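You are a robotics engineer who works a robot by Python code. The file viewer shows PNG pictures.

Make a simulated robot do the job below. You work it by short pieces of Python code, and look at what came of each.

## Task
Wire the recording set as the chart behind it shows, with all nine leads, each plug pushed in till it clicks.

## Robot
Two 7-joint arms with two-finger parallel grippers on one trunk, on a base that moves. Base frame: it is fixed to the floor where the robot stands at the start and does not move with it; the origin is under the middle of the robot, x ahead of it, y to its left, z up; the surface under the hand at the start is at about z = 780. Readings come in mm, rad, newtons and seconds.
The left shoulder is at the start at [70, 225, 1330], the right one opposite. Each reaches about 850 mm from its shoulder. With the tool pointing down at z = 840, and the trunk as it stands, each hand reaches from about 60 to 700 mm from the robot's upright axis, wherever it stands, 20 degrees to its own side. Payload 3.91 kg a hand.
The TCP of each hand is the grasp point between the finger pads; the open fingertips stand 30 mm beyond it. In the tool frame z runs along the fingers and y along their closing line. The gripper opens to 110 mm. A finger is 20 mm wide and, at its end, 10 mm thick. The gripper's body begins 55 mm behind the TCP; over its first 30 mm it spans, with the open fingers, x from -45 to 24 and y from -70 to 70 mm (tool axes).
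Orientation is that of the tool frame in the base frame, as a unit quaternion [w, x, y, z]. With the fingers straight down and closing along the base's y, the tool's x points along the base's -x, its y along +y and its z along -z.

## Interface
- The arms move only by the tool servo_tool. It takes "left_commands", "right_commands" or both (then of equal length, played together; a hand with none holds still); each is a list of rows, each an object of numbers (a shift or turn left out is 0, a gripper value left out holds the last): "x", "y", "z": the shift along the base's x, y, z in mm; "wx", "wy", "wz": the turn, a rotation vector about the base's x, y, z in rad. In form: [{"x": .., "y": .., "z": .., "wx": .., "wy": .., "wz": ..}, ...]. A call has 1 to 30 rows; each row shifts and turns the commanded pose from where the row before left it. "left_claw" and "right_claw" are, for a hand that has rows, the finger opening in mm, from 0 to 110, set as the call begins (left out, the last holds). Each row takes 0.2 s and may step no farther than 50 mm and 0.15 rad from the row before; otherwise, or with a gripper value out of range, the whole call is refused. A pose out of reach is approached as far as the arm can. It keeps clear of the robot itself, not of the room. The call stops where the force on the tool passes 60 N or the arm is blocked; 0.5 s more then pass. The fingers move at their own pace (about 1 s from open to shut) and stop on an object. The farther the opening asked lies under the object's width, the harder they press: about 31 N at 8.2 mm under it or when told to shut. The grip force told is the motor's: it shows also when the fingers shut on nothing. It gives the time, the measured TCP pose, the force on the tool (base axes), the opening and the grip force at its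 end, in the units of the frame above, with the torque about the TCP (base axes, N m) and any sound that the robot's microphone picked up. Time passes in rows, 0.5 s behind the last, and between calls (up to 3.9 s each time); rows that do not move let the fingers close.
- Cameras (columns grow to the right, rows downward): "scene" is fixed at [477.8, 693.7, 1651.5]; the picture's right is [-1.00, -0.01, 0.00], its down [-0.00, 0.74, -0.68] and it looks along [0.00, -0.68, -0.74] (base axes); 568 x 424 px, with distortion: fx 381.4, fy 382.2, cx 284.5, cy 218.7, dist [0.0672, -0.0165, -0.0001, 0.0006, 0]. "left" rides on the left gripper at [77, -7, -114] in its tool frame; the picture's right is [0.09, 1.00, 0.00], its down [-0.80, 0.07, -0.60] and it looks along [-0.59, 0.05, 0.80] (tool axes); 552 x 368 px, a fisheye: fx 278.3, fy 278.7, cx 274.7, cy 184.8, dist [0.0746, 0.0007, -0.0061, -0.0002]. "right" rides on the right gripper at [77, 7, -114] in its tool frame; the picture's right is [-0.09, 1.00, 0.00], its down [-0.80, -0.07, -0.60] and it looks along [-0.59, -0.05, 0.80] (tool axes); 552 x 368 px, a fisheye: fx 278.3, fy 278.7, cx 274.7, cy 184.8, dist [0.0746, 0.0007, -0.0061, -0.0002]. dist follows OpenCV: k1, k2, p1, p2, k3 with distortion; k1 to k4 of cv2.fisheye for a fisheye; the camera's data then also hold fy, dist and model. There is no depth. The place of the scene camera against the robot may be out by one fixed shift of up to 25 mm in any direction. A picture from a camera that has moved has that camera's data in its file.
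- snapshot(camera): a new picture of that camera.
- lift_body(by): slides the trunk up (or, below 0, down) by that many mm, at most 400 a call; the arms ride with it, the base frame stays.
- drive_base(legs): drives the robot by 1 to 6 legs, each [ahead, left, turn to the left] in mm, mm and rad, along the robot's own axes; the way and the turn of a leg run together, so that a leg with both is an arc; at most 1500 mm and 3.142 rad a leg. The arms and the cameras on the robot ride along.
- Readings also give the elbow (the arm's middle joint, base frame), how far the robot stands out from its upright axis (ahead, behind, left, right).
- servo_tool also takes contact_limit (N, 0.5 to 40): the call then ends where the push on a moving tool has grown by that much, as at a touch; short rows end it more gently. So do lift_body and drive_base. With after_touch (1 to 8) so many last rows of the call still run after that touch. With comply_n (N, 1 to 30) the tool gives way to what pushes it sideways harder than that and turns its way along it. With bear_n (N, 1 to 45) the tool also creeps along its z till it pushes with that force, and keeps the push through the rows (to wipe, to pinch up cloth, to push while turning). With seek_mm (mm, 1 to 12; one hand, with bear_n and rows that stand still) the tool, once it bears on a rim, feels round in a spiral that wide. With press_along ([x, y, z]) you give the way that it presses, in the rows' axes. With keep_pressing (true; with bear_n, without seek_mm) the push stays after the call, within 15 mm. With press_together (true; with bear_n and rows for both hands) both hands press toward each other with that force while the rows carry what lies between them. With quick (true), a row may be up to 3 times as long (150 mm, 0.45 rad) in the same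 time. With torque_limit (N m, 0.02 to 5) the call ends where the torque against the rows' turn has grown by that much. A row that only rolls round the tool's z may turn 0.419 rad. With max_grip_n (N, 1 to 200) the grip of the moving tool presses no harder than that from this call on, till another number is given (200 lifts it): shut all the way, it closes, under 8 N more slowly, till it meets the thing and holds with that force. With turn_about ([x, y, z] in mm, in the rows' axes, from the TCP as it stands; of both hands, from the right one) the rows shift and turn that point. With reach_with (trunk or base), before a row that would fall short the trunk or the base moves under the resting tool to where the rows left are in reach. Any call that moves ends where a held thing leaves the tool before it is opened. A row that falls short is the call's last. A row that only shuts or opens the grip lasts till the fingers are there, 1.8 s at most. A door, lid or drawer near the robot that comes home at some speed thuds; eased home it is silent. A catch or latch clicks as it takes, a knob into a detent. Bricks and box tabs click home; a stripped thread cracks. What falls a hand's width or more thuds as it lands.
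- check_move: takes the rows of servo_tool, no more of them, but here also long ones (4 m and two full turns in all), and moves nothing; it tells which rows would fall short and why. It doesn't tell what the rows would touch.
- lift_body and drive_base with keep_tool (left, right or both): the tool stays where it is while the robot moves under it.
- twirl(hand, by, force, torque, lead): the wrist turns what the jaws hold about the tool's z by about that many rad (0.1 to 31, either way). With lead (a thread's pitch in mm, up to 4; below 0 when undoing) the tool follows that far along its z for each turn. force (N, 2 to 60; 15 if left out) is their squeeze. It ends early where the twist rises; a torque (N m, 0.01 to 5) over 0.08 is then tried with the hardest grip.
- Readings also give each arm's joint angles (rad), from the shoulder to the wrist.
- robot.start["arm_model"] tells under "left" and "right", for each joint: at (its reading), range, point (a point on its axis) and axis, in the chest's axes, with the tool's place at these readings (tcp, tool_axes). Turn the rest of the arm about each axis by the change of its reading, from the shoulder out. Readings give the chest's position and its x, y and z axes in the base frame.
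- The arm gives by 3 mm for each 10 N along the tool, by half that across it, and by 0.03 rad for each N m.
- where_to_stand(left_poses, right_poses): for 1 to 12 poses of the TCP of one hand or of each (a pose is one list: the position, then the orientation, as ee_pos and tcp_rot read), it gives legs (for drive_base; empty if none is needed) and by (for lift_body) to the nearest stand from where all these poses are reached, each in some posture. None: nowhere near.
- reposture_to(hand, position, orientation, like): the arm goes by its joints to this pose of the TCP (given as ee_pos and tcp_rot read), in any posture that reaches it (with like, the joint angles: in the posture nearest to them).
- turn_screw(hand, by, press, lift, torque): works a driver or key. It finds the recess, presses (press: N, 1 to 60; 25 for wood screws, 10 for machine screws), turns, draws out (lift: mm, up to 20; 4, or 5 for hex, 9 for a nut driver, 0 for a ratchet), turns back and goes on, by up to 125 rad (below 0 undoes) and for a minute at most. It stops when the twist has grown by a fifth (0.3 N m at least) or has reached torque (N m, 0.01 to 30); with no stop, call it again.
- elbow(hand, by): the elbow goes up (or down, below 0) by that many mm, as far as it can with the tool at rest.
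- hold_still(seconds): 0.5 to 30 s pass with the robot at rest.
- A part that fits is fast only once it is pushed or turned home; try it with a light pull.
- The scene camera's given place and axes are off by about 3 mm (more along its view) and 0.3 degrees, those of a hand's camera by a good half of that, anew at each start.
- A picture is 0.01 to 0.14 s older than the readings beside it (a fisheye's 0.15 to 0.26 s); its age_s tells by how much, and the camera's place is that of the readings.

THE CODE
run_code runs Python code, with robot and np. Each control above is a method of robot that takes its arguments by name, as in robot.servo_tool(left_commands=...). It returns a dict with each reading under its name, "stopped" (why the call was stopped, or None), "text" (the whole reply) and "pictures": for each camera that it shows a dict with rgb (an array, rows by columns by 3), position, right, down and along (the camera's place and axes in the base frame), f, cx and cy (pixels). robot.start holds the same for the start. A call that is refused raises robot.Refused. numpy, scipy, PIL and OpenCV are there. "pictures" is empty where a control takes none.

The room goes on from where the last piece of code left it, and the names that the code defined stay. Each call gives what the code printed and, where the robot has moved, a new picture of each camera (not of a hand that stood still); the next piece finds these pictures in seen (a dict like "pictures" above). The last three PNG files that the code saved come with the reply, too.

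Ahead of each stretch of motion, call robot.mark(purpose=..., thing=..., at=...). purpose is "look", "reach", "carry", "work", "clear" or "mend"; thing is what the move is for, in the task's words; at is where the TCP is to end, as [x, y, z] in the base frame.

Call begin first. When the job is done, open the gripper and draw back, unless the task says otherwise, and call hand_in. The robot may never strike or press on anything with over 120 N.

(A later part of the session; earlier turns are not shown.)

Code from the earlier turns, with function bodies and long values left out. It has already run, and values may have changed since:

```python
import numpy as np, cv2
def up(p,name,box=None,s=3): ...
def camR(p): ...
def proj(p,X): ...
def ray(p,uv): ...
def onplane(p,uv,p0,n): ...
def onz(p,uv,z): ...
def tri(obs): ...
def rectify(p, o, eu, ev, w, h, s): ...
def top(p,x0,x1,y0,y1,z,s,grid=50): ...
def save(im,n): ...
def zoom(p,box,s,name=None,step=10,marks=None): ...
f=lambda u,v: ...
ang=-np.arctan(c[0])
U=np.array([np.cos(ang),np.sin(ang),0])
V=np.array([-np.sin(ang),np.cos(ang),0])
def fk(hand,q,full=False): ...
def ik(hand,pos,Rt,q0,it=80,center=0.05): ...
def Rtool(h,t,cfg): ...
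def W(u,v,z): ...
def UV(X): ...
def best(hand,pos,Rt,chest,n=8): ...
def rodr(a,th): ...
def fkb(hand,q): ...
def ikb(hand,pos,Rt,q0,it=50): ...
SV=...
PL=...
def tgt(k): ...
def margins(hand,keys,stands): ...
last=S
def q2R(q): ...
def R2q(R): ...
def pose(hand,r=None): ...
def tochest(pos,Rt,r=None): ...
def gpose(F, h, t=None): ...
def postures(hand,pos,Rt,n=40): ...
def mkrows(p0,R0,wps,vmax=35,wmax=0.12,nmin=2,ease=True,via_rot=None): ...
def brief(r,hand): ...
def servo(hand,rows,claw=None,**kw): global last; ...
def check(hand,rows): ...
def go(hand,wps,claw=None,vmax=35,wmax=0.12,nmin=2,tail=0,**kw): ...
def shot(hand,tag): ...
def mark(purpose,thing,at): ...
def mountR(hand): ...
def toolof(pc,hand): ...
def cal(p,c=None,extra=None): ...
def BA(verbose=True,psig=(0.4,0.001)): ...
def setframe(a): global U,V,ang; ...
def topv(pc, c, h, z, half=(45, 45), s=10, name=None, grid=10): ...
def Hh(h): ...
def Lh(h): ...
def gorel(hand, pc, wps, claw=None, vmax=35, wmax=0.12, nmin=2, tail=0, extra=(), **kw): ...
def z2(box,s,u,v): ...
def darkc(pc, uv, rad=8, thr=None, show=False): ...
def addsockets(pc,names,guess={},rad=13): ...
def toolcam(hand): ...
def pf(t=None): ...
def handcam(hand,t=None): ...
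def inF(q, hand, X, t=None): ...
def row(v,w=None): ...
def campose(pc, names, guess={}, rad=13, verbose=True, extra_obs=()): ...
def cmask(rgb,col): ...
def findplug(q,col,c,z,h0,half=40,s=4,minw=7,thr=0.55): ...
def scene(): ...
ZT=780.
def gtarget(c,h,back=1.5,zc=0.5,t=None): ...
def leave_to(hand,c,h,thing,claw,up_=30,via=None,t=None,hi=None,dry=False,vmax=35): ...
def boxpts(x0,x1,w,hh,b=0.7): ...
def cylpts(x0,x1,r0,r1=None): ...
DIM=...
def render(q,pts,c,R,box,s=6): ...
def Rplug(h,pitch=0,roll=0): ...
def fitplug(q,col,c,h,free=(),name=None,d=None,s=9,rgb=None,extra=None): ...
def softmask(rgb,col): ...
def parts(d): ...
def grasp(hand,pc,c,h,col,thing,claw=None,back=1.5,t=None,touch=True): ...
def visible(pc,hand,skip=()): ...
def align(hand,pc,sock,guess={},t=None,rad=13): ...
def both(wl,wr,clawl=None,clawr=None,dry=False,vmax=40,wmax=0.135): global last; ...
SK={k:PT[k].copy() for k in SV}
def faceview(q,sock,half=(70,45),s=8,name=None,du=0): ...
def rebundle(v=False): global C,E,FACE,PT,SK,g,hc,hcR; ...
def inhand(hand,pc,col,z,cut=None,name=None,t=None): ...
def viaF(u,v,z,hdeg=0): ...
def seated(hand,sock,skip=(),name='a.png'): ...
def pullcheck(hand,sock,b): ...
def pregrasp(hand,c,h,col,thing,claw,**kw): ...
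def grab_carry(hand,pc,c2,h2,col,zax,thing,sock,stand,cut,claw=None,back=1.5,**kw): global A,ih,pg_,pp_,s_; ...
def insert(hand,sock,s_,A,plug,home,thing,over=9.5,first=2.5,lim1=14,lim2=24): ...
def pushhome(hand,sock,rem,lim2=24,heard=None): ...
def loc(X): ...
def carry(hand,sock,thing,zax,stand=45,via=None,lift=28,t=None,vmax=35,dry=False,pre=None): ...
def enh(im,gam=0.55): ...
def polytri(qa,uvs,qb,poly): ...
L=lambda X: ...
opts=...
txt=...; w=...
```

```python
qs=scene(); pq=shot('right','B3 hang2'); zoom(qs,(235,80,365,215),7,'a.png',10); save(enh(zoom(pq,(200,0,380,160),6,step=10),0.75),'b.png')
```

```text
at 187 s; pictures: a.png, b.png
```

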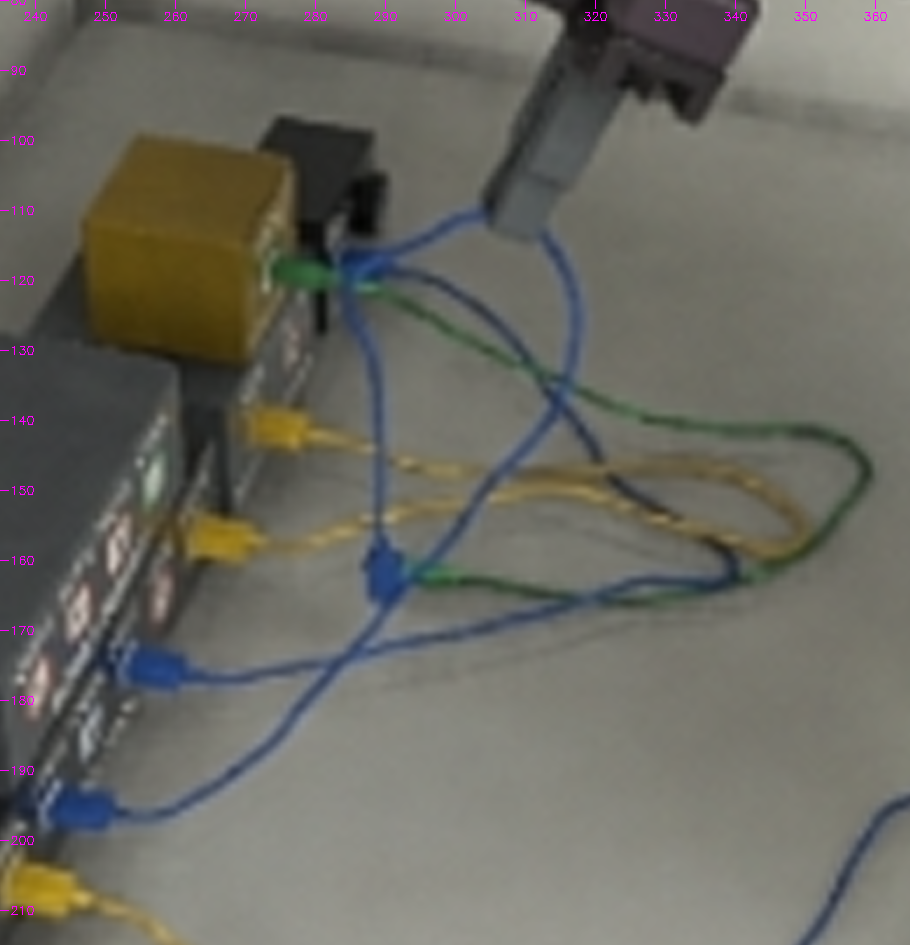

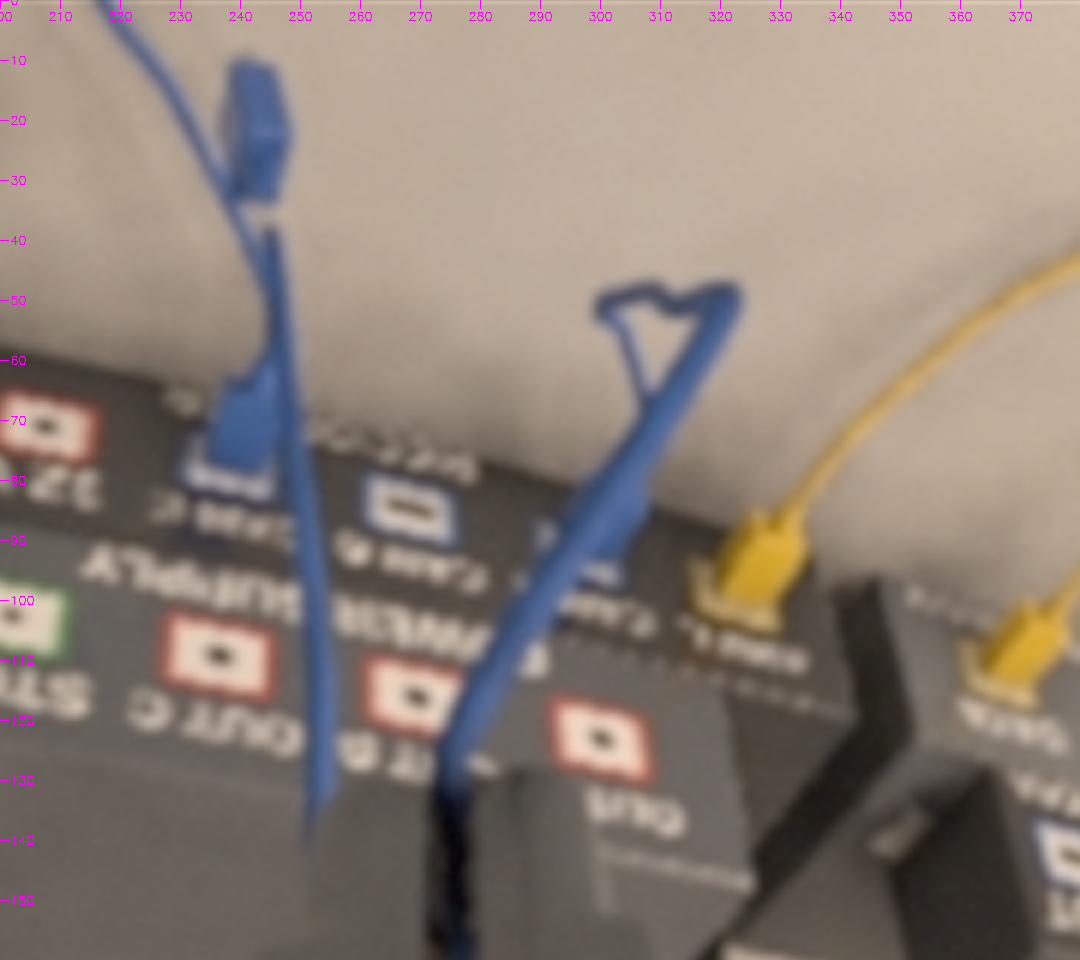

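```python
def vt(u,v,z,hd,tl=25): return gpose(W(u,v,z),ang+np.radians(hd),np.radians(tl))
opts=[[vt(410,-125,1005,10),vt(405,-50,935,-10),vt(395,50,860,-35),vt(390,115,800,-45)],
      [vt(420,-125,1005,20),vt(415,-50,935,10),vt(405,50,860,-15),vt(400,115,800,-30)],
      [vt(420,-125,1005,25),vt(415,-50,935,25),vt(405,50,860,10),vt(400,115,800,0)]]
for w in opts:
    txt=check('right',mkrows(*pose('right'),w,25,0.135)); print(txt)
    if 'every row' in txt: break
if 'every row' in txt:
    mark('mend','loose blue lead, laid flat on the free table',w[-1][0]); go('right',w,vmax=25,wmax=0.135,tail=2)
    qs=scene(); zoom(qs,(235,120,385,260),7,'a.png',10); pq=shot('right','B3 laid')
```

```text
right hand would fall short: row 6, 7, 8, 9, 10, 11, 12, 13, 14, 15, 16, 17 (row 6: joint 5, 7 at its end (1 is at the shoulder); short by 18.0 mm and 0.07 rad; another posture of the arm reaches the last pose; with reach_with the robot looks for a place from which the rows are in reach)
right hand would fall short: row 10, 11, 12, 13, 14, 15, 16 (row 10: joint 5, 7 at its end (1 is at the shoulder); short by 25.0 mm and 0.087 rad; another posture of the arm reaches the last pose; with reach_with the robot looks for a place from which the rows are in reach)
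every row is in reach
t 196.3 stopped: None | UVZ [388.8  115.62 827.5 ] F [-0.4, 0.1, -0.3] w 2.8 g 30.9 q [ 0.66  0.26 -1.39  1.5  -1.   -1.27  2.59]
    right joints allow a turn about the tool's z of: [2.967, -6.283]
   miss [1.48 0.62 0.31] [ 3.13 -1.66  3.57]
at 196 s; pictures: scene, right, a.png
```

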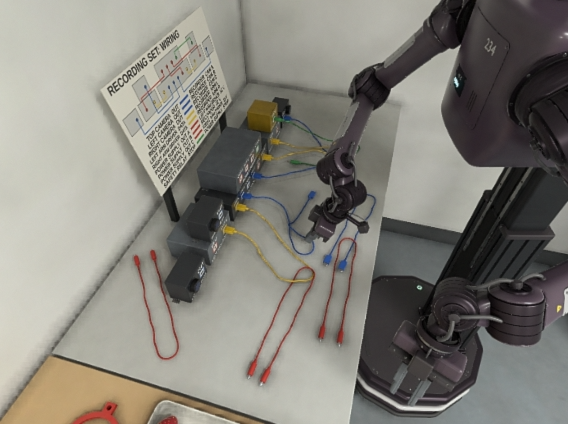

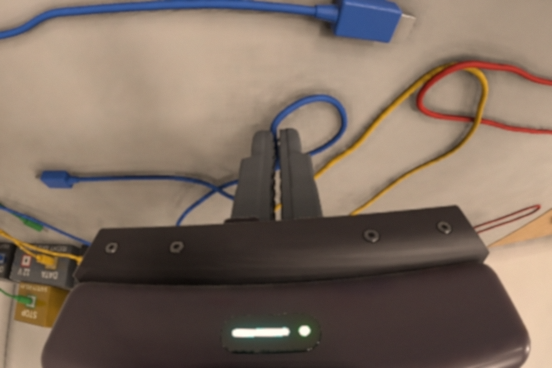

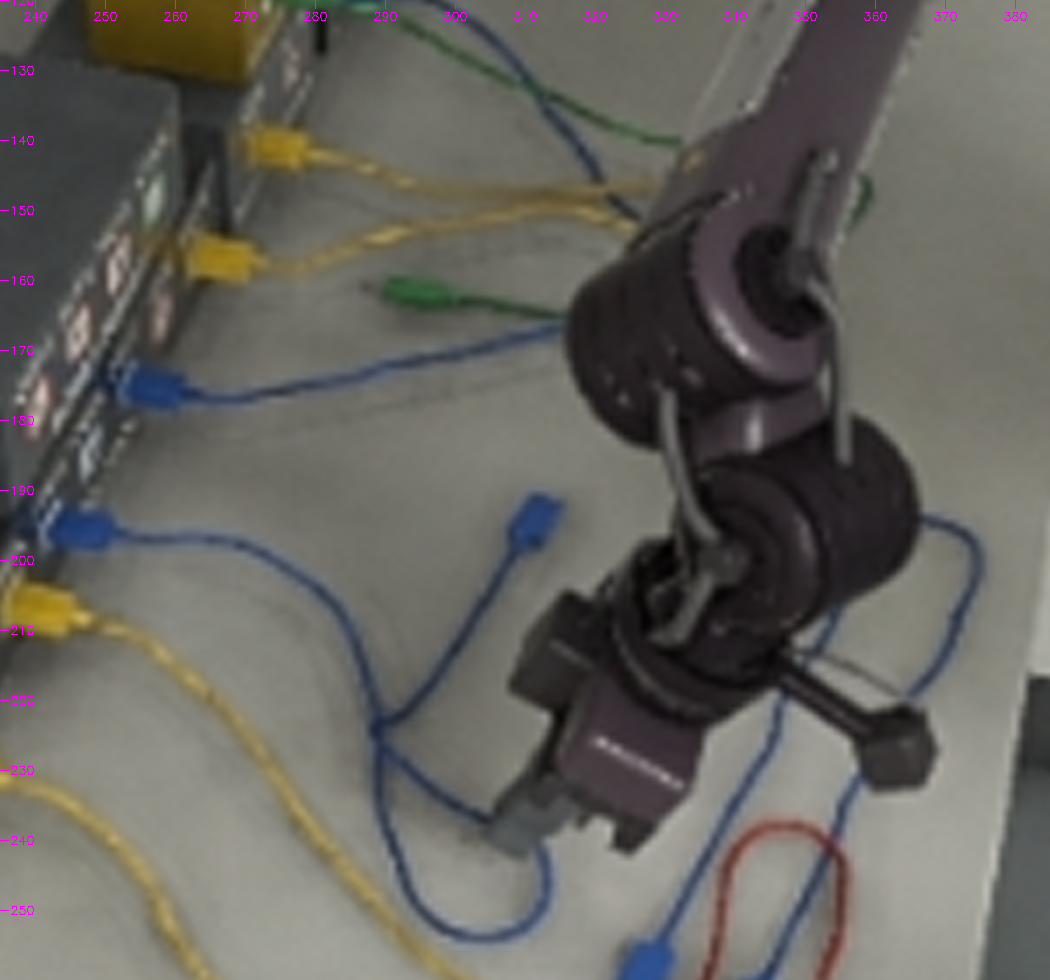

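```python
p0,R0=pose('right'); park=np.array([250,-335,960.]); Rpk=Rtool(0.0,np.radians(15),'under')
w=[(p0+[0,0,50]-8*U,R0),(W(350,-60,950),Rtool(ang+0.2,np.radians(20),'under')),(park,Rpk)]
txt=check('right',mkrows(p0,R0,w,40,0.135)); print(txt)
if 'every row' in txt:
    mark('clear','blue lead',park); servo('right',[{'x':0}],claw=20); go('right',w,vmax=40,wmax=0.135,tail=1); print(last['stands out'],last['right_elbow'])
    qs=scene(); topv(qs,W(450,100,0),ang,785,half=(480,250),s=1.55,grid=50,name='a.png')
```

```text
right hand would fall short: row 11 (row 11: the arm would meet the robot's body; short by 23.0 mm and 0.017 rad; another posture of the arm reaches the last pose; with reach_with the robot looks for a place from which the rows are in reach)
at 196 s; pictures: scene
```

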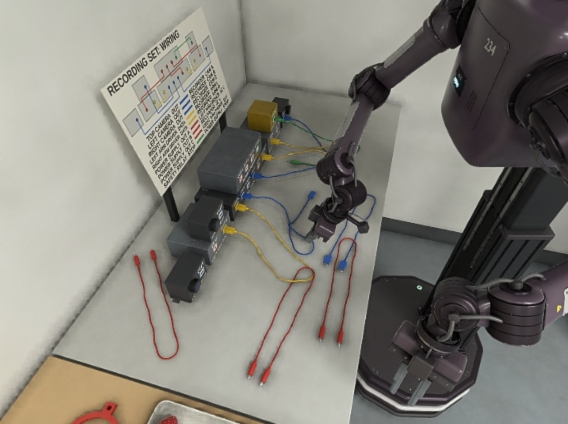

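```python
for pk,hd,mid in [([300,-340,940.],0.3,W(430,-80,930)),([320,-340,930.],0.5,W(440,-80,920))]:
    park=np.array(pk); Rpk=Rtool(hd,np.radians(15),'under')
    w=[(p0+[0,0,50]-4*U,R0),(mid,Rtool(ang+0.4,np.radians(20),'under')),(park,Rpk)]
    txt=check('right',mkrows(p0,R0,w,40,0.135)); print(txt)
    if 'every row' in txt: break
if 'every row' in txt:
    mark('clear','blue lead',park); servo('right',[{'x':0}],claw=20); go('right',w,vmax=40,wmax=0.135,tail=1); print(last['stands out'],last['right_elbow'])
    qs=scene(); topv(qs,W(450,100,0),ang,785,half=(480,250),s=1.55,grid=50,name='a.png')
```

```text
right hand would fall short: row 10 (row 10: the arm would meet the robot's body; short by 24.0 mm and 0.035 rad; another posture of the arm reaches the last pose; with reach_with the robot looks for a place from which the rows are in reach)
every row is in reach
t 197.1 stopped: None | UVZ [388.84 115.84 826.  ] F [-0.1, -0.9, -0.4] w 20.0 g 0.0 q [ 0.66  0.26 -1.39  1.5  -1.   -1.27  2.59]
    right joints allow a turn about the tool's z of: [2.967, -6.283]
t 200.4 stopped: None | UVZ [ 402.29 -241.51  931.5 ] F [0.6, 0.7, -0.4] w 20.0 g 0.1 q [-0.79  1.18  0.37  2.17 -1.06 -0.42  1.27]
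    right joints allow a turn about the tool's z of: [1.745, -4.363]
   miss [ 1.22 -2.46  1.5 ] [ 1.92 -0.5  -2.51]
[355.0, 265.0, 474.0, 582.0] [8.4, -505.9, 1244.8]
at 200 s; pictures: scene, right, a.png
```

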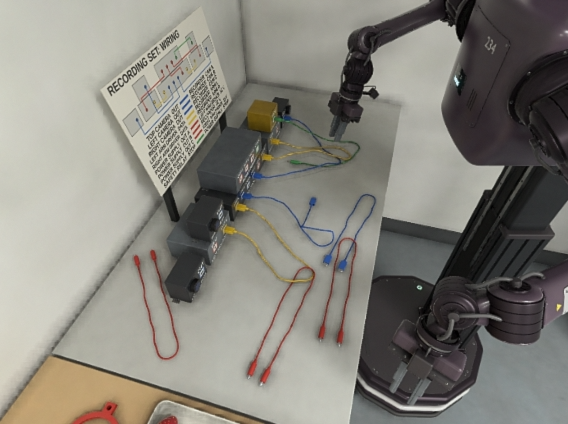

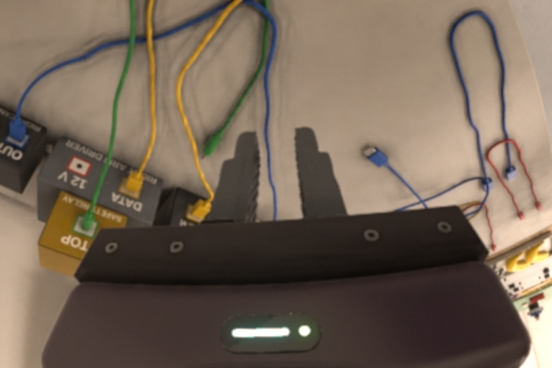

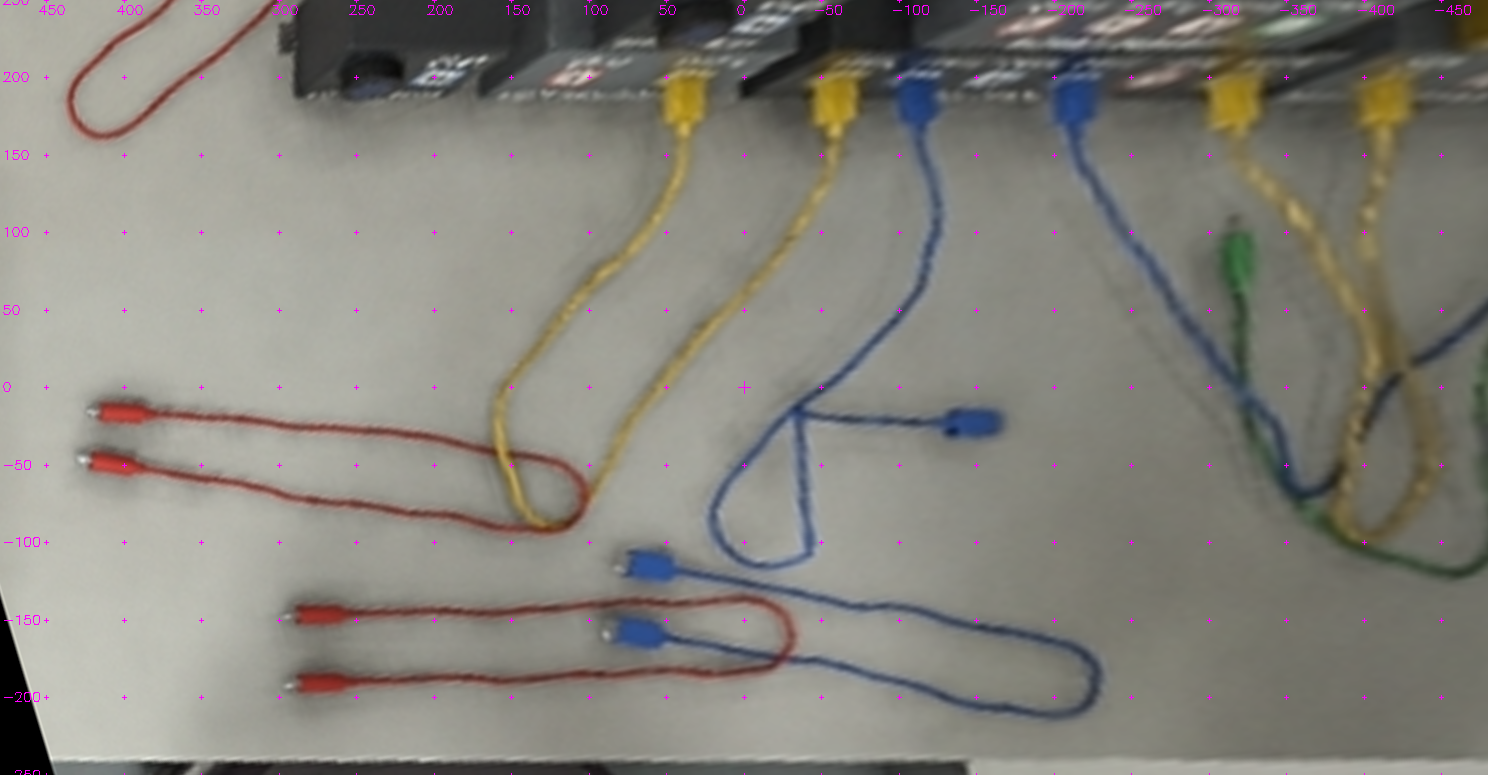

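```python
PL.update({'B3a':(427,-48,-93),'Ga':(533,-220,3),'R2a':(433,500,88),'R2b':(402,507,85),'R3a':(303,373,90),'R3b':(259,373,90),'B1a':(335,160,82),'B1b':(291,166,82)})
for k in SV: SV[k]=SK[k]@V
keys=['B3a','TCAM','R3a','REC12','Ga','PSTOP','B1a','B1b','LCAM','CAMB','R3b','OUTB','R2a','R2b','OUTC','RD12']
st=[(ub,vb,y,cz) for (ub,vb) in [(0,0),(0,-60),(30,-60)] for cz in [1330,1370] for y in [-15,-25,-35,-45]]
Mx=margins('left',keys,st); print(' '*22,' '.join(k[:5].rjust(5) for k in keys))
for s,m in zip(st,Mx): print(str(s).ljust(22),' '.join(('%.2f'%x if x>=0 else '-').rjust(5) for x in m))
keys=['R1a','R1b','LD12','OUTA']
st=[(ub,vb,y,cz) for (ub,vb) in [(0,0),(30,0),(0,100),(30,100),(30,200)] for cz in [1220,1150] for y in [-35,-45,-60]]
Mx=margins('left',keys,st); print(' '*22,' '.join(k[:5].rjust(5) for k in keys))
for s,m in zip(st,Mx): print(str(s).ljust(22),' '.join(('%.2f'%x if x>=0 else '-').rjust(5) for x in m))
```

```text
B3a  TCAM   R3a REC12    Ga PSTOP   B1a   B1b  LCAM  CAMB   R3b  OUTB   R2a   R2b  OUTC  RD12
(0, 0, -15, 1330)       0.53  0.57  0.29  0.41  0.20  0.43  0.27  0.26  0.70  0.63  0.20  0.62  0.67  0.59  0.53     -
(0, 0, -25, 1330)       0.54  0.45  0.23  0.59  0.42  0.60  0.26  0.19  0.69  0.78  0.16  0.62  0.61  0.55  0.60     -
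(0, 0, -35, 1330)       0.45  0.37  0.20  0.74  0.59  0.57  0.19  0.17  0.63  0.65  0.15  0.49  0.50  0.45  0.58     -
(0, 0, -45, 1330)       0.36  0.33  0.22  0.70  0.67  0.54  0.19  0.14  0.60  0.54  0.18  0.38  0.65  0.61  0.45  0.30
(0, 0, -15, 1370)       0.59  0.66  0.42  0.36  0.08  0.43  0.38  0.38  0.81  0.61  0.34  0.63  0.74  0.71  0.54     -
(0, 0, -25, 1370)       0.67  0.55  0.36  0.57  0.36  0.60  0.41  0.34  0.81  0.76  0.30  0.72  0.65  0.60  0.69     -
(0, 0, -35, 1370)       0.55  0.45  0.34  0.72  0.55  0.66  0.34  0.29  0.73  0.76  0.30  0.58  0.56  0.51  0.66     -
(0, 0, -45, 1370)       0.50  0.40  0.36  0.82  0.69  0.64  0.30  0.28  0.66  0.65  0.32  0.47  0.63  0.60  0.54     -
(0, -60, -15, 1330)     0.56  0.55  0.33  0.55  0.40  0.55  0.28  0.21  0.73  0.73  0.24  0.68  0.75  0.73  0.64     -
(0, -60, -25, 1330)     0.47  0.47  0.29  0.71  0.58  0.60  0.22  0.16  0.77  0.70  0.22  0.55  0.68  0.63  0.62     -
(0, -60, -35, 1330)     0.40  0.36  0.29  0.72  0.69  0.56  0.21  0.15  0.71  0.58  0.24  0.42  0.61  0.56  0.48  0.37
(0, -60, -45, 1330)     0.34  0.35  0.33  0.59  0.66  0.43  0.15  0.11  0.60  0.48  0.30  0.33  0.65  0.62  0.37  0.60
(0, -60, -15, 1370)     0.61  0.66  0.43  0.53  0.36  0.56  0.43  0.36  0.81  0.72  0.38  0.74  0.81  0.77  0.65     -
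(0, -60, -25, 1370)     0.61  0.57  0.42  0.69  0.54  0.71  0.37  0.30  0.90  0.81  0.36  0.63  0.73  0.68  0.70     -
(0, -60, -35, 1370)     0.50  0.49  0.42  0.82  0.69  0.64  0.34  0.29  0.84  0.69  0.38  0.51  0.66  0.60  0.57  0.08
(0, -60, -45, 1370)     0.48  0.46  0.46  0.70  0.78  0.52  0.29  0.25  0.62  0.59  0.43  0.42  0.64  0.62  0.46  0.50
(30, -60, -15, 1330)    0.51  0.48  0.27  0.59  0.43  0.57  0.23  0.17  0.77  0.74  0.20  0.58  0.72  0.66  0.61     -
(30, -60, -25, 1330)    0.42  0.35  0.24  0.73  0.60  0.56  0.17  0.15  0.66  0.60  0.19  0.44  0.62  0.57  0.51  0.08
(30, -60, -35, 1330)    0.32  0.32  0.25  0.62  0.67  0.46  0.17  0.13  0.62  0.48  0.22  0.32  0.55  0.50  0.38  0.42
(30, -60, -45, 1330)    0.27  0.29  0.30  0.50  0.63  0.34  0.12  0.09  0.61  0.39  0.29  0.26  0.67  0.63  0.27  0.60
(30, -60, -15, 1370)    0.64  0.57  0.40  0.57  0.39  0.59  0.38  0.32  0.86  0.76  0.34  0.67  0.76  0.72  0.68     -
(30, -60, -25, 1370)    0.53  0.46  0.38  0.72  0.56  0.67  0.32  0.27  0.78  0.71  0.33  0.53  0.67  0.63  0.60     -
(30, -60, -35, 1370)    0.47  0.40  0.39  0.74  0.70  0.55  0.31  0.27  0.75  0.59  0.36  0.41  0.60  0.55  0.47  0.31
(30, -60, -45, 1370)    0.42  0.37  0.44  0.62  0.73  0.43  0.26  0.23  0.62  0.50  0.42  0.33  0.66  0.63  0.37  0.57
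                         R1a   R1b  LD12  OUTA
(0, 0, -35, 1220)          -  0.20  0.32  0.19
(0, 0, -45, 1220)          -  0.24  0.25  0.12
(0, 0, -60, 1220)          -  0.20  0.24     -
(0, 0, -35, 1150)       0.09  0.35  0.16  0.10
(0, 0, -45, 1150)       0.14  0.58  0.11  0.00
(0, 0, -60, 1150)       0.11  0.54  0.13     -
(30, 0, -35, 1220)      0.14  0.39  0.23  0.09
(30, 0, -45, 1220)      0.16  0.57  0.20  0.06
(30, 0, -60, 1220)      0.14  0.43  0.22     -
(30, 0, -35, 1150)      0.24  0.39  0.06  0.02
(30, 0, -45, 1150)      0.43  0.78  0.02     -
(30, 0, -60, 1150)      0.39  0.70  0.04     -
(0, 100, -35, 1220)     0.14  0.39  0.28  0.27
(0, 100, -45, 1220)     0.20  0.50  0.18  0.23
(0, 100, -60, 1220)     0.38  0.69  0.19  0.06
(0, 100, -35, 1150)     0.26  0.51  0.16  0.09
(0, 100, -45, 1150)     0.36  0.46  0.06  0.07
(0, 100, -60, 1150)     0.58  0.67  0.00     -
(30, 100, -35, 1220)    0.31  0.59  0.16  0.24
(30, 100, -45, 1220)    0.41  0.72  0.09  0.14
(30, 100, -60, 1220)    0.59  0.78  0.09     -
(30, 100, -35, 1150)    0.51  0.39  0.05  0.06
(30, 100, -45, 1150)    0.48  0.84     -  0.03
(30, 100, -60, 1150)    0.70  0.59     -     -
(30, 200, -35, 1220)    0.44  0.63  0.22  0.25
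(30, 200, -45, 1220)    0.58  0.61  0.15  0.21
(30, 200, -60, 1220)    0.80  0.79  0.02  0.17
(30, 200, -35, 1150)    0.55  0.46  0.07  0.08
(30, 200, -45, 1150)    0.44  0.48  0.02  0.04
(30, 200, -60, 1150)    0.68  0.62     -  0.00
at 200 s; pictures: none, as the robot has not moved
```

```python
def drive_to(ub,vb,yaw,thing):
    global last
    x,y,th=last['robot x, y, heading']; d=W(ub,vb,0)[:2]-[x,y]; dth=ang+np.radians(yaw)-th
    d=np.array([[np.cos(th),np.sin(th)],[-np.sin(th),np.cos(th)]])@d
    A_=np.array([[np.sin(dth),-(1-np.cos(dth))],[1-np.cos(dth),np.sin(dth)]])/dth if abs(dth)>1e-3 else np.eye(2)
    leg=list(np.linalg.solve(A_,d))+[dth]; print('leg',leg)
    last=robot.drive_base(legs=[[float(v) for v in leg]]); brief(last,'left'); x,y,th=last['robot x, y, heading']; print('base',UV([x,y,0]),np.degrees(th-ang),last['stands out'],last['chest position'])
mark('reach','blue lead for TOP CAMERA, second plug',W(497,130,970))
last=robot.lift_body(by=40); print(last['stopped'],last['chest position'])
drive_to(15,-40,-40,'blue lead')
pq=shot('left','after turn'); qs=scene()
c,h,ext=findplug(qs,'b',W(427,-48,785),785,ang-1.6,35,thr=0.6); print(UV(c),np.degrees(h-ang),np.array(ext))
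```

```text
None [1.3, -0.5, 1372.9]
leg [np.float64(25.320965941835922), np.float64(-36.63959829465437), np.float64(-0.9793274582656852)]
t 204.5 stopped: None | UVZ [499.65 131.68 971.  ] F [0.8, 0.2, -0.5] w 23.8 g 0.1 q [-0.69  0.11  0.72  2.27 -0.94 -1.19  1.46]
base [ 18.59 -36.7    0.  ] -39.98123802340956 [355.0, 265.0, 474.0, 582.0] [5.0, -44.6, 1372.9]
[426.93 -46.   785.  ] -88.52885660585295 [-18.17  17.25  -8.09   8.05]
at 204 s; pictures: scene, right, left
```

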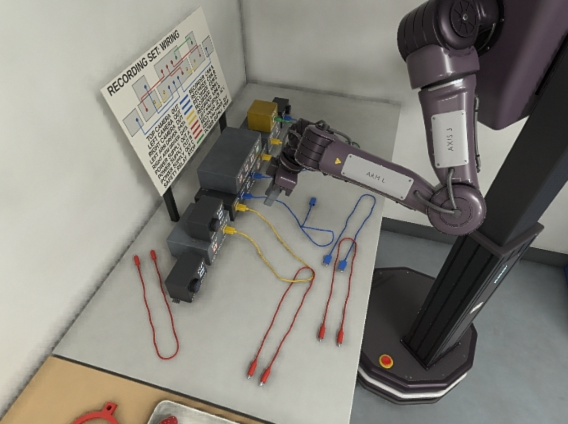

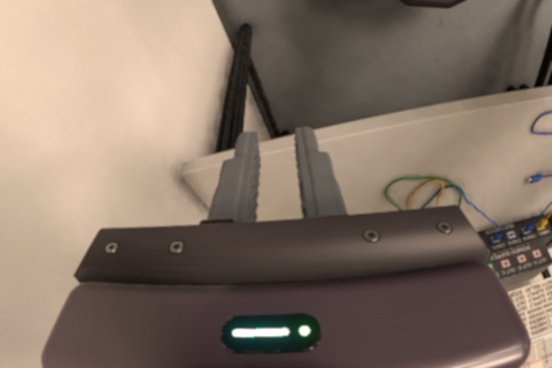

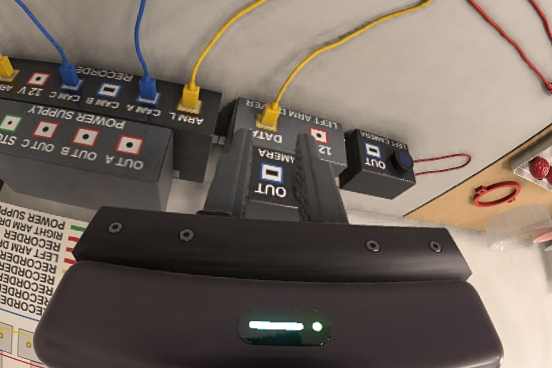

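```python
q=campose(pq,['LCAM','TCAM','OUTA','OUTB','OUTC','CAMB','REC12'],rad=9)
up(np.ascontiguousarray(pq['rgb'][::-1,::-1]),'c.png',(0,0,552,368),2.7)
def approach(hand,c,h,col,thing,claw,up_=30,via=None,t=None,vmax=35):
    p0,R0=pose(hand); pg,Rg=gtarget(c,h,t=t); pp=pg-up_*Rg[:,2]
    wps=(via or [])+[(pp-22*Rg[:,2]+[0,0,6],Rg),(pp,Rg)]
    rows=mkrows(p0,R0,wps,vmax,0.135); txt=check(hand,rows[:30]); print(len(rows),txt)
    if 'every row' not in txt: return None
    mark('reach',thing,pp); go(hand,wps,claw=claw,vmax=vmax,wmax=0.135,tail=1)
    pc=shot(hand,thing+' lo'); cc=np.array([c[0],c[1],ZT+DIM[col]['h']/2])
    c2,h2,dd,_,e=fitplug(cal(pc),col,cc,h,free=('l','w'),name='a.png'); print('fit',round(Hh(h)@(c2-cc),1),round(Lh(h)@(c2-cc),1),round(np.degrees(h2-h),1),round(dd['l'],1),round(dd['w'],1),round(e,3))
    return pc,c2,h2
o=approach('left',W(427,-49,784.5),ang+np.radians(-92),'b','blue lead for TOP CAMERA, second plug',24)
if o: pc,c2,h2=o
```

```text
n 7 adj [-0.82 -0.72 -1.04  0.98 -1.82  0.51] res 0.17668826015095362
16 every row is in reach
t 208.5 stopped: None | UVZ [427.01 -21.46 839.5 ] F [-0.3, -0.3, 0.2] w 23.8 g 0.0 q [-0.57  0.6   0.12  1.83 -0.93 -0.5   0.22]
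    left joints allow a turn about the tool's z of: [3.665, -3.316]
   miss [-0.93  0.7   0.4 ] [3.73 0.5  3.15]
fit 1.7 0.0 1.2 26.8 16.1 0.059
at 209 s; pictures: scene, left, c.png, a.png
```

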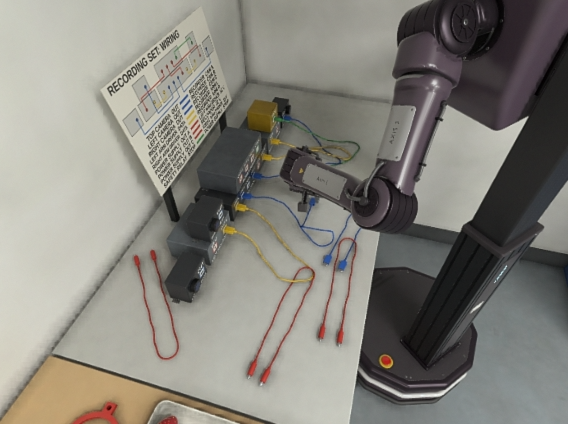

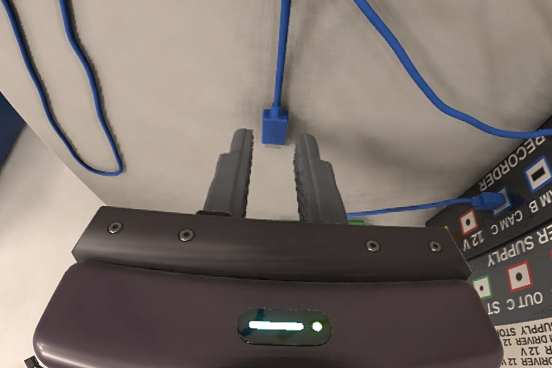

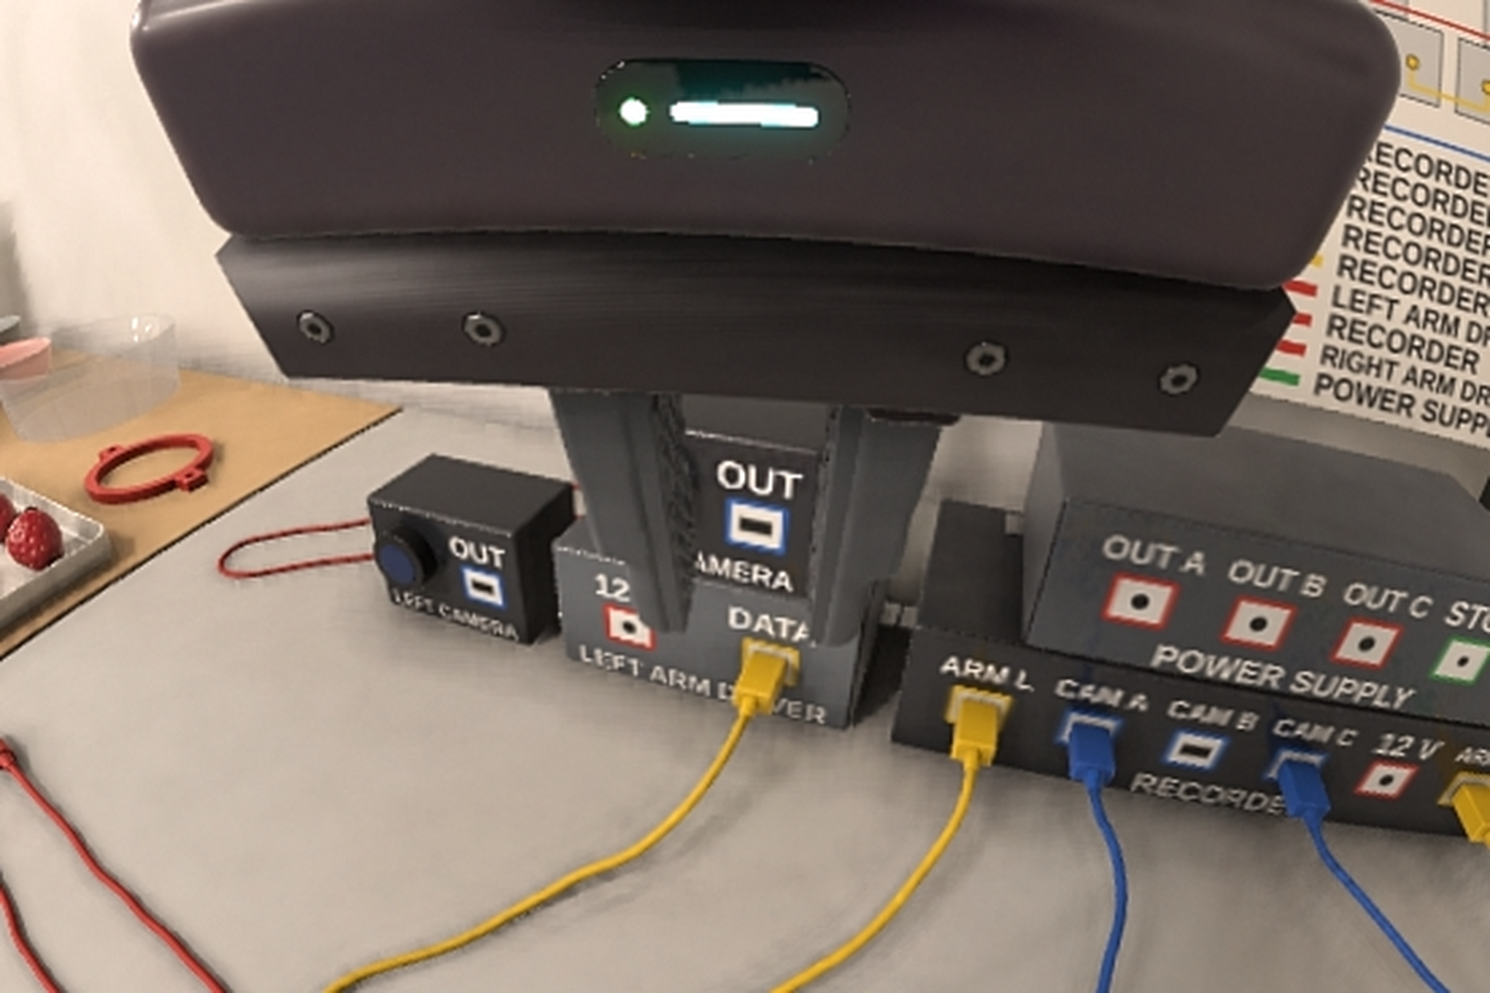

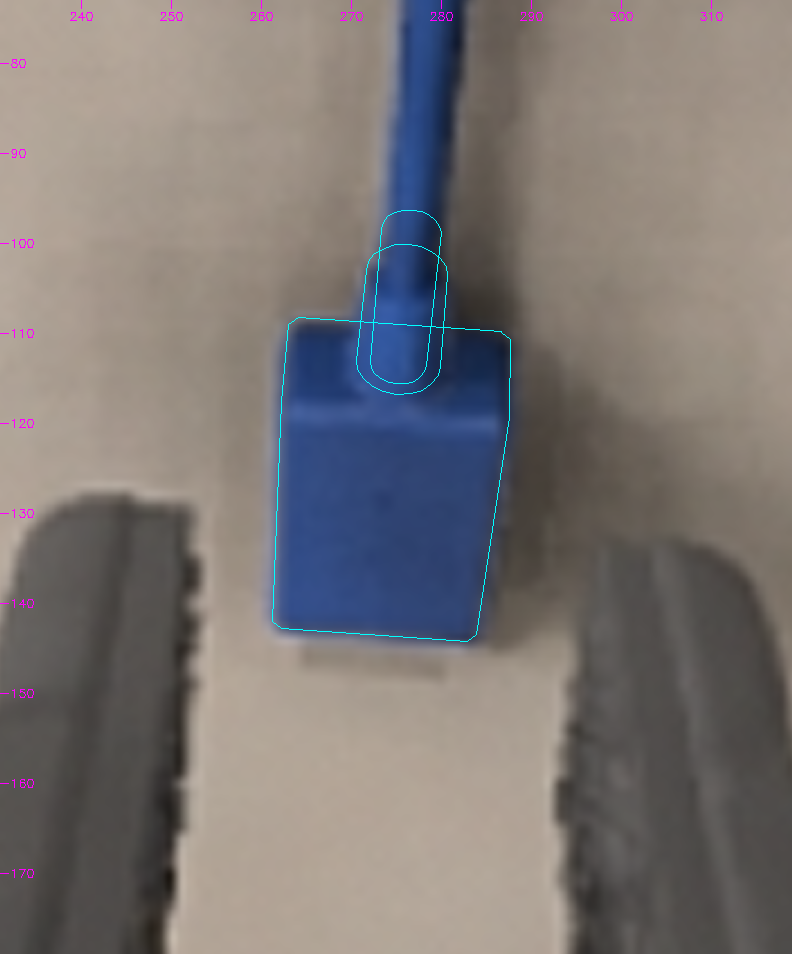

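```python
print(c2,h2,UV(c2) if len(c2)==3 else c2)
q=scene()
save(q['rgb'],'a.png') if False else None
print(pose('left'))
```

```text
[ 396.61 -165.98  784.5 ] -1.862595878503681 [426.94 -50.68 784.5 ]
(array([ 404.7, -137.9,  839.5]), array([[ 0.28,  0.95, -0.13],
       [ 0.86, -0.31, -0.4 ],
       [-0.42, -0.  , -0.91]]))
at 209 s; pictures: none, as the robot has not moved
```

```python
q=scene()
zoom(q,(0,0,568,424),2,'a.png',50)
topv(q,W(520,80,783),ang,783,half=(560,340),s=1.2,name='b.png',grid=100)
zoom(pc,(0,0,552,368),2,'c.png',50)
```

```text
at 209 s; pictures: a.png, b.png, c.png
```

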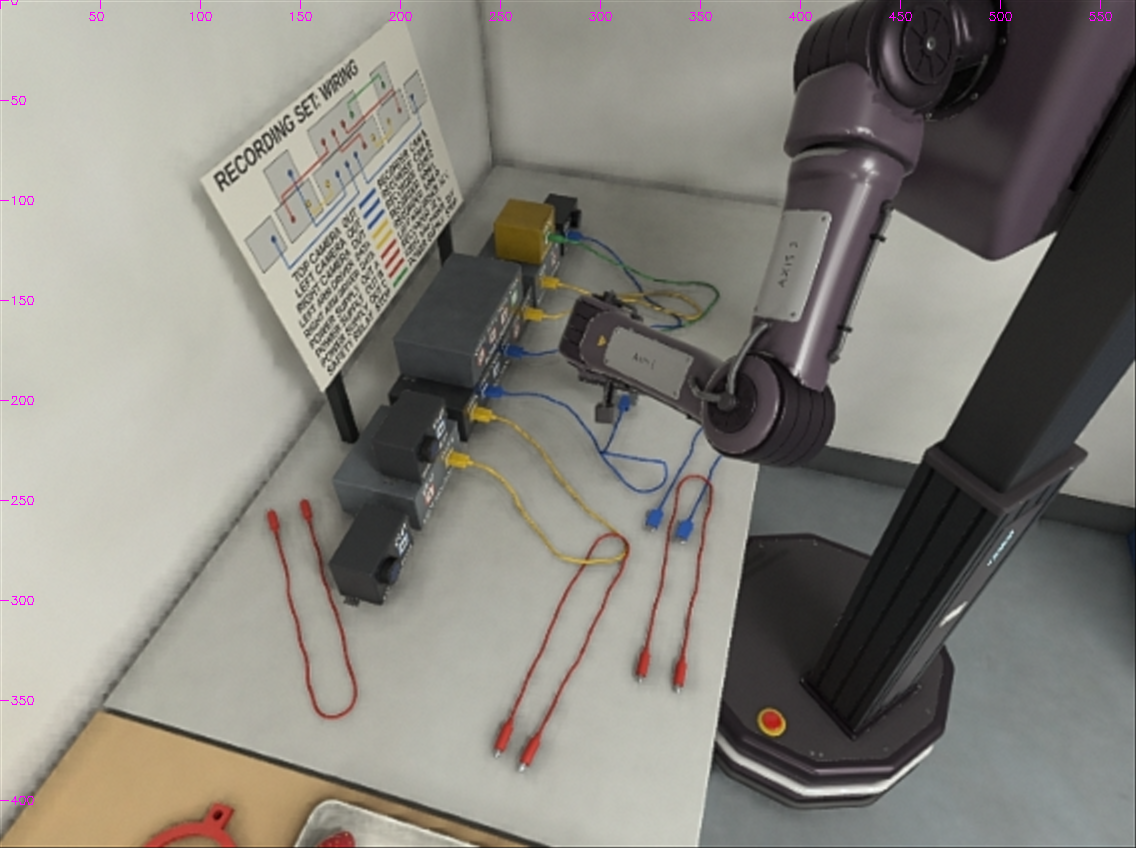

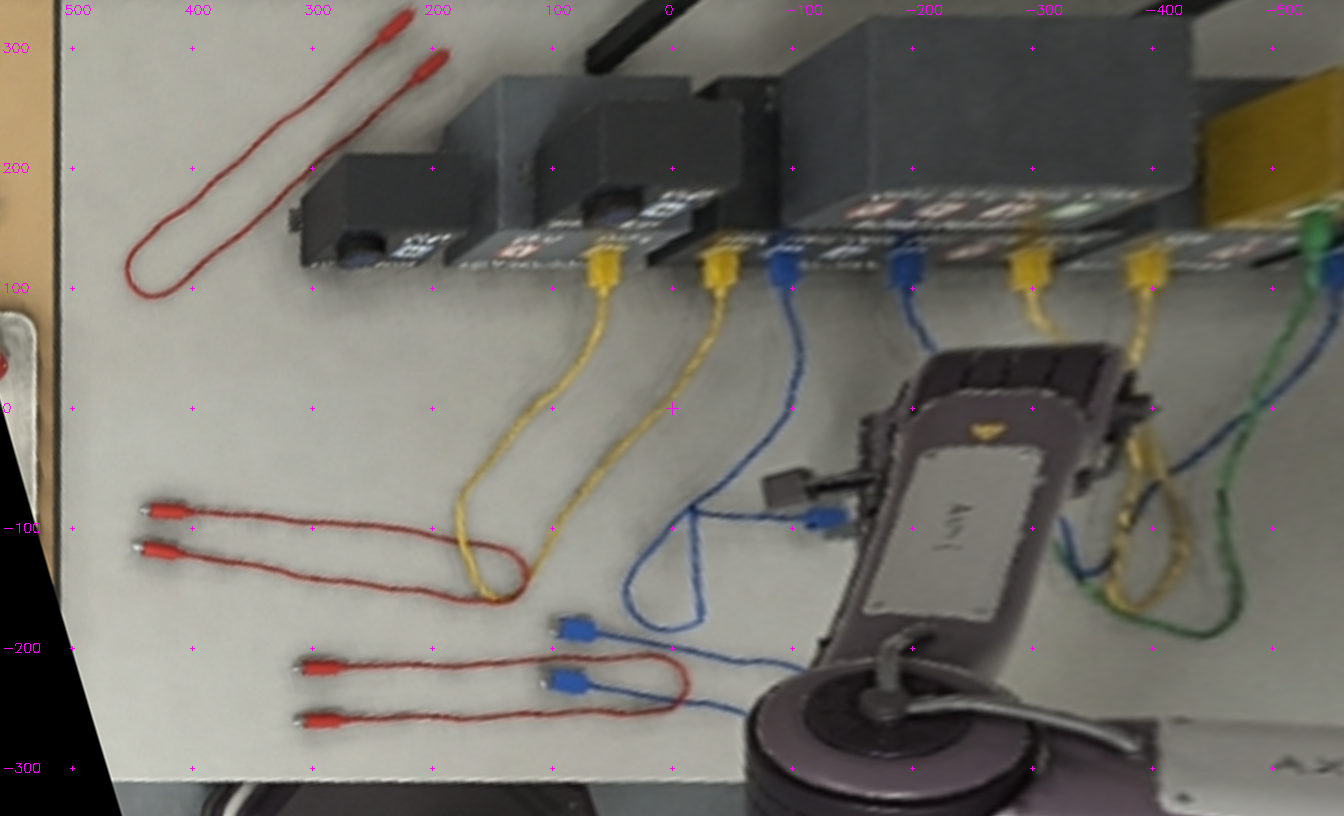

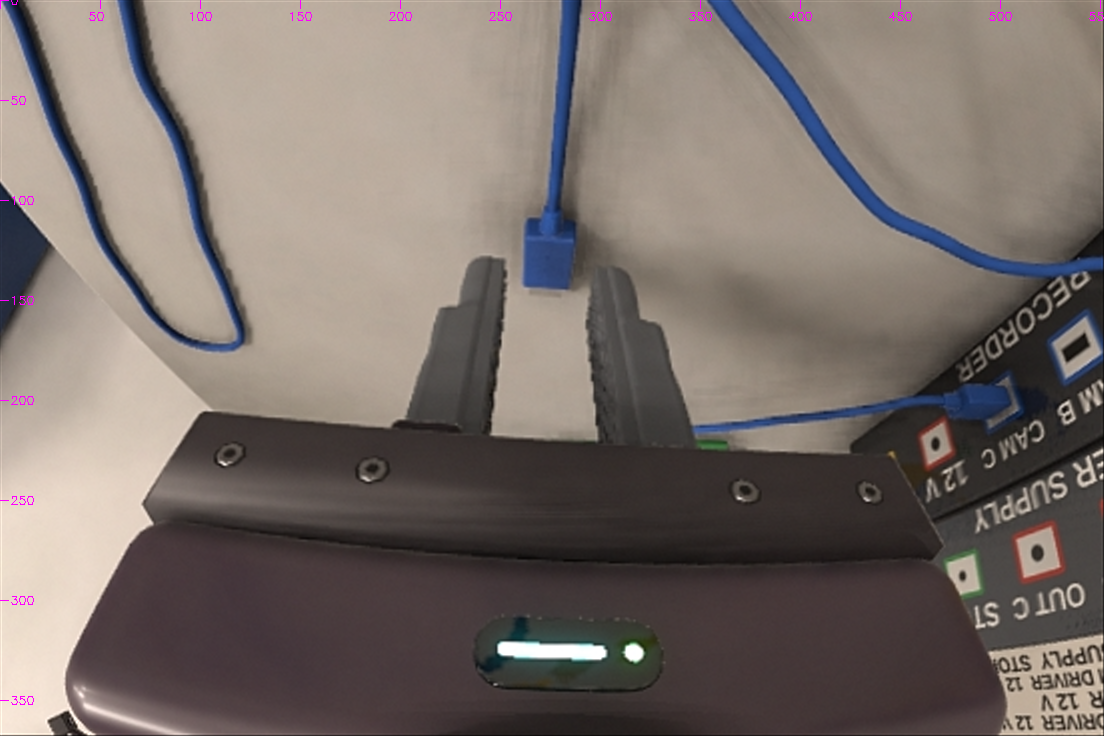

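```python
grab_carry('left',pc,c2,h2,'b',-0.4,'blue lead for TOP CAMERA, second plug','TCAM',42,166,lift=40,via=[viaF(480,60,875,-45)])
```

```text
t 211.4 stopped: stopped in row 11 (left hand): the force on the tool changed by as much as was asked; the commanded pose now lies on the row's line, as far along as the tool got | UVZ [427.65 -37.19 810.9 ] F [-0.7, -0.6, 0.5] w 23.7 g 0.0 q [-0.51  0.56  0.04  1.74 -0.85 -0.51  0.15]
    left joints allow a turn about the tool's z of: [3.665, -2.793]
    stopped in row 11 (left hand): the force on the tool changed by as much as was asked; the commanded pose now lies on the row's line, as far along as the tool got
corner z 779.5
t 212.4 stopped: None | UVZ [426.57 -35.21 812.4 ] F [0.4, 0.5, 0.1] w 15.9 g 31.2 q [-0.51  0.56  0.04  1.74 -0.85 -0.51  0.15]
    left joints allow a turn about the tool's z of: [3.665, -2.793]
in hand blue lead for TOP CAMERA, second plug grip [ 1.19 -0.01 -0.4 ] -0.6 0.068
15 every row is in reach
t 216.1 stopped: None | UVZ [584.02 166.9  909.9 ] F [0.2, -0.4, -0.4] w 15.9 g 31.1 q [-0.61  0.37  0.69  1.86 -0.81 -0.88  1.18]
    left joints allow a turn about the tool's z of: [4.887, -1.92]
   miss [ 0.45 -1.09 -0.69] [-2.84 -5.21  0.2 ]
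n 5 adj [-0.02 -0.47  1.01  0.37 -1.99 -0.29] res 0.15009802143313777
socket in F [41.07  1.61  0.55] direct [41.07  1.54  0.55] False U in F [100.     0.14  -0.43] Z in F [  0.43  -0.47 100.  ]
in hand TCAM pre [ 1.49  0.14 -0.4 ] -0.9 0.088
at 216 s; pictures: scene, left, b.png
```

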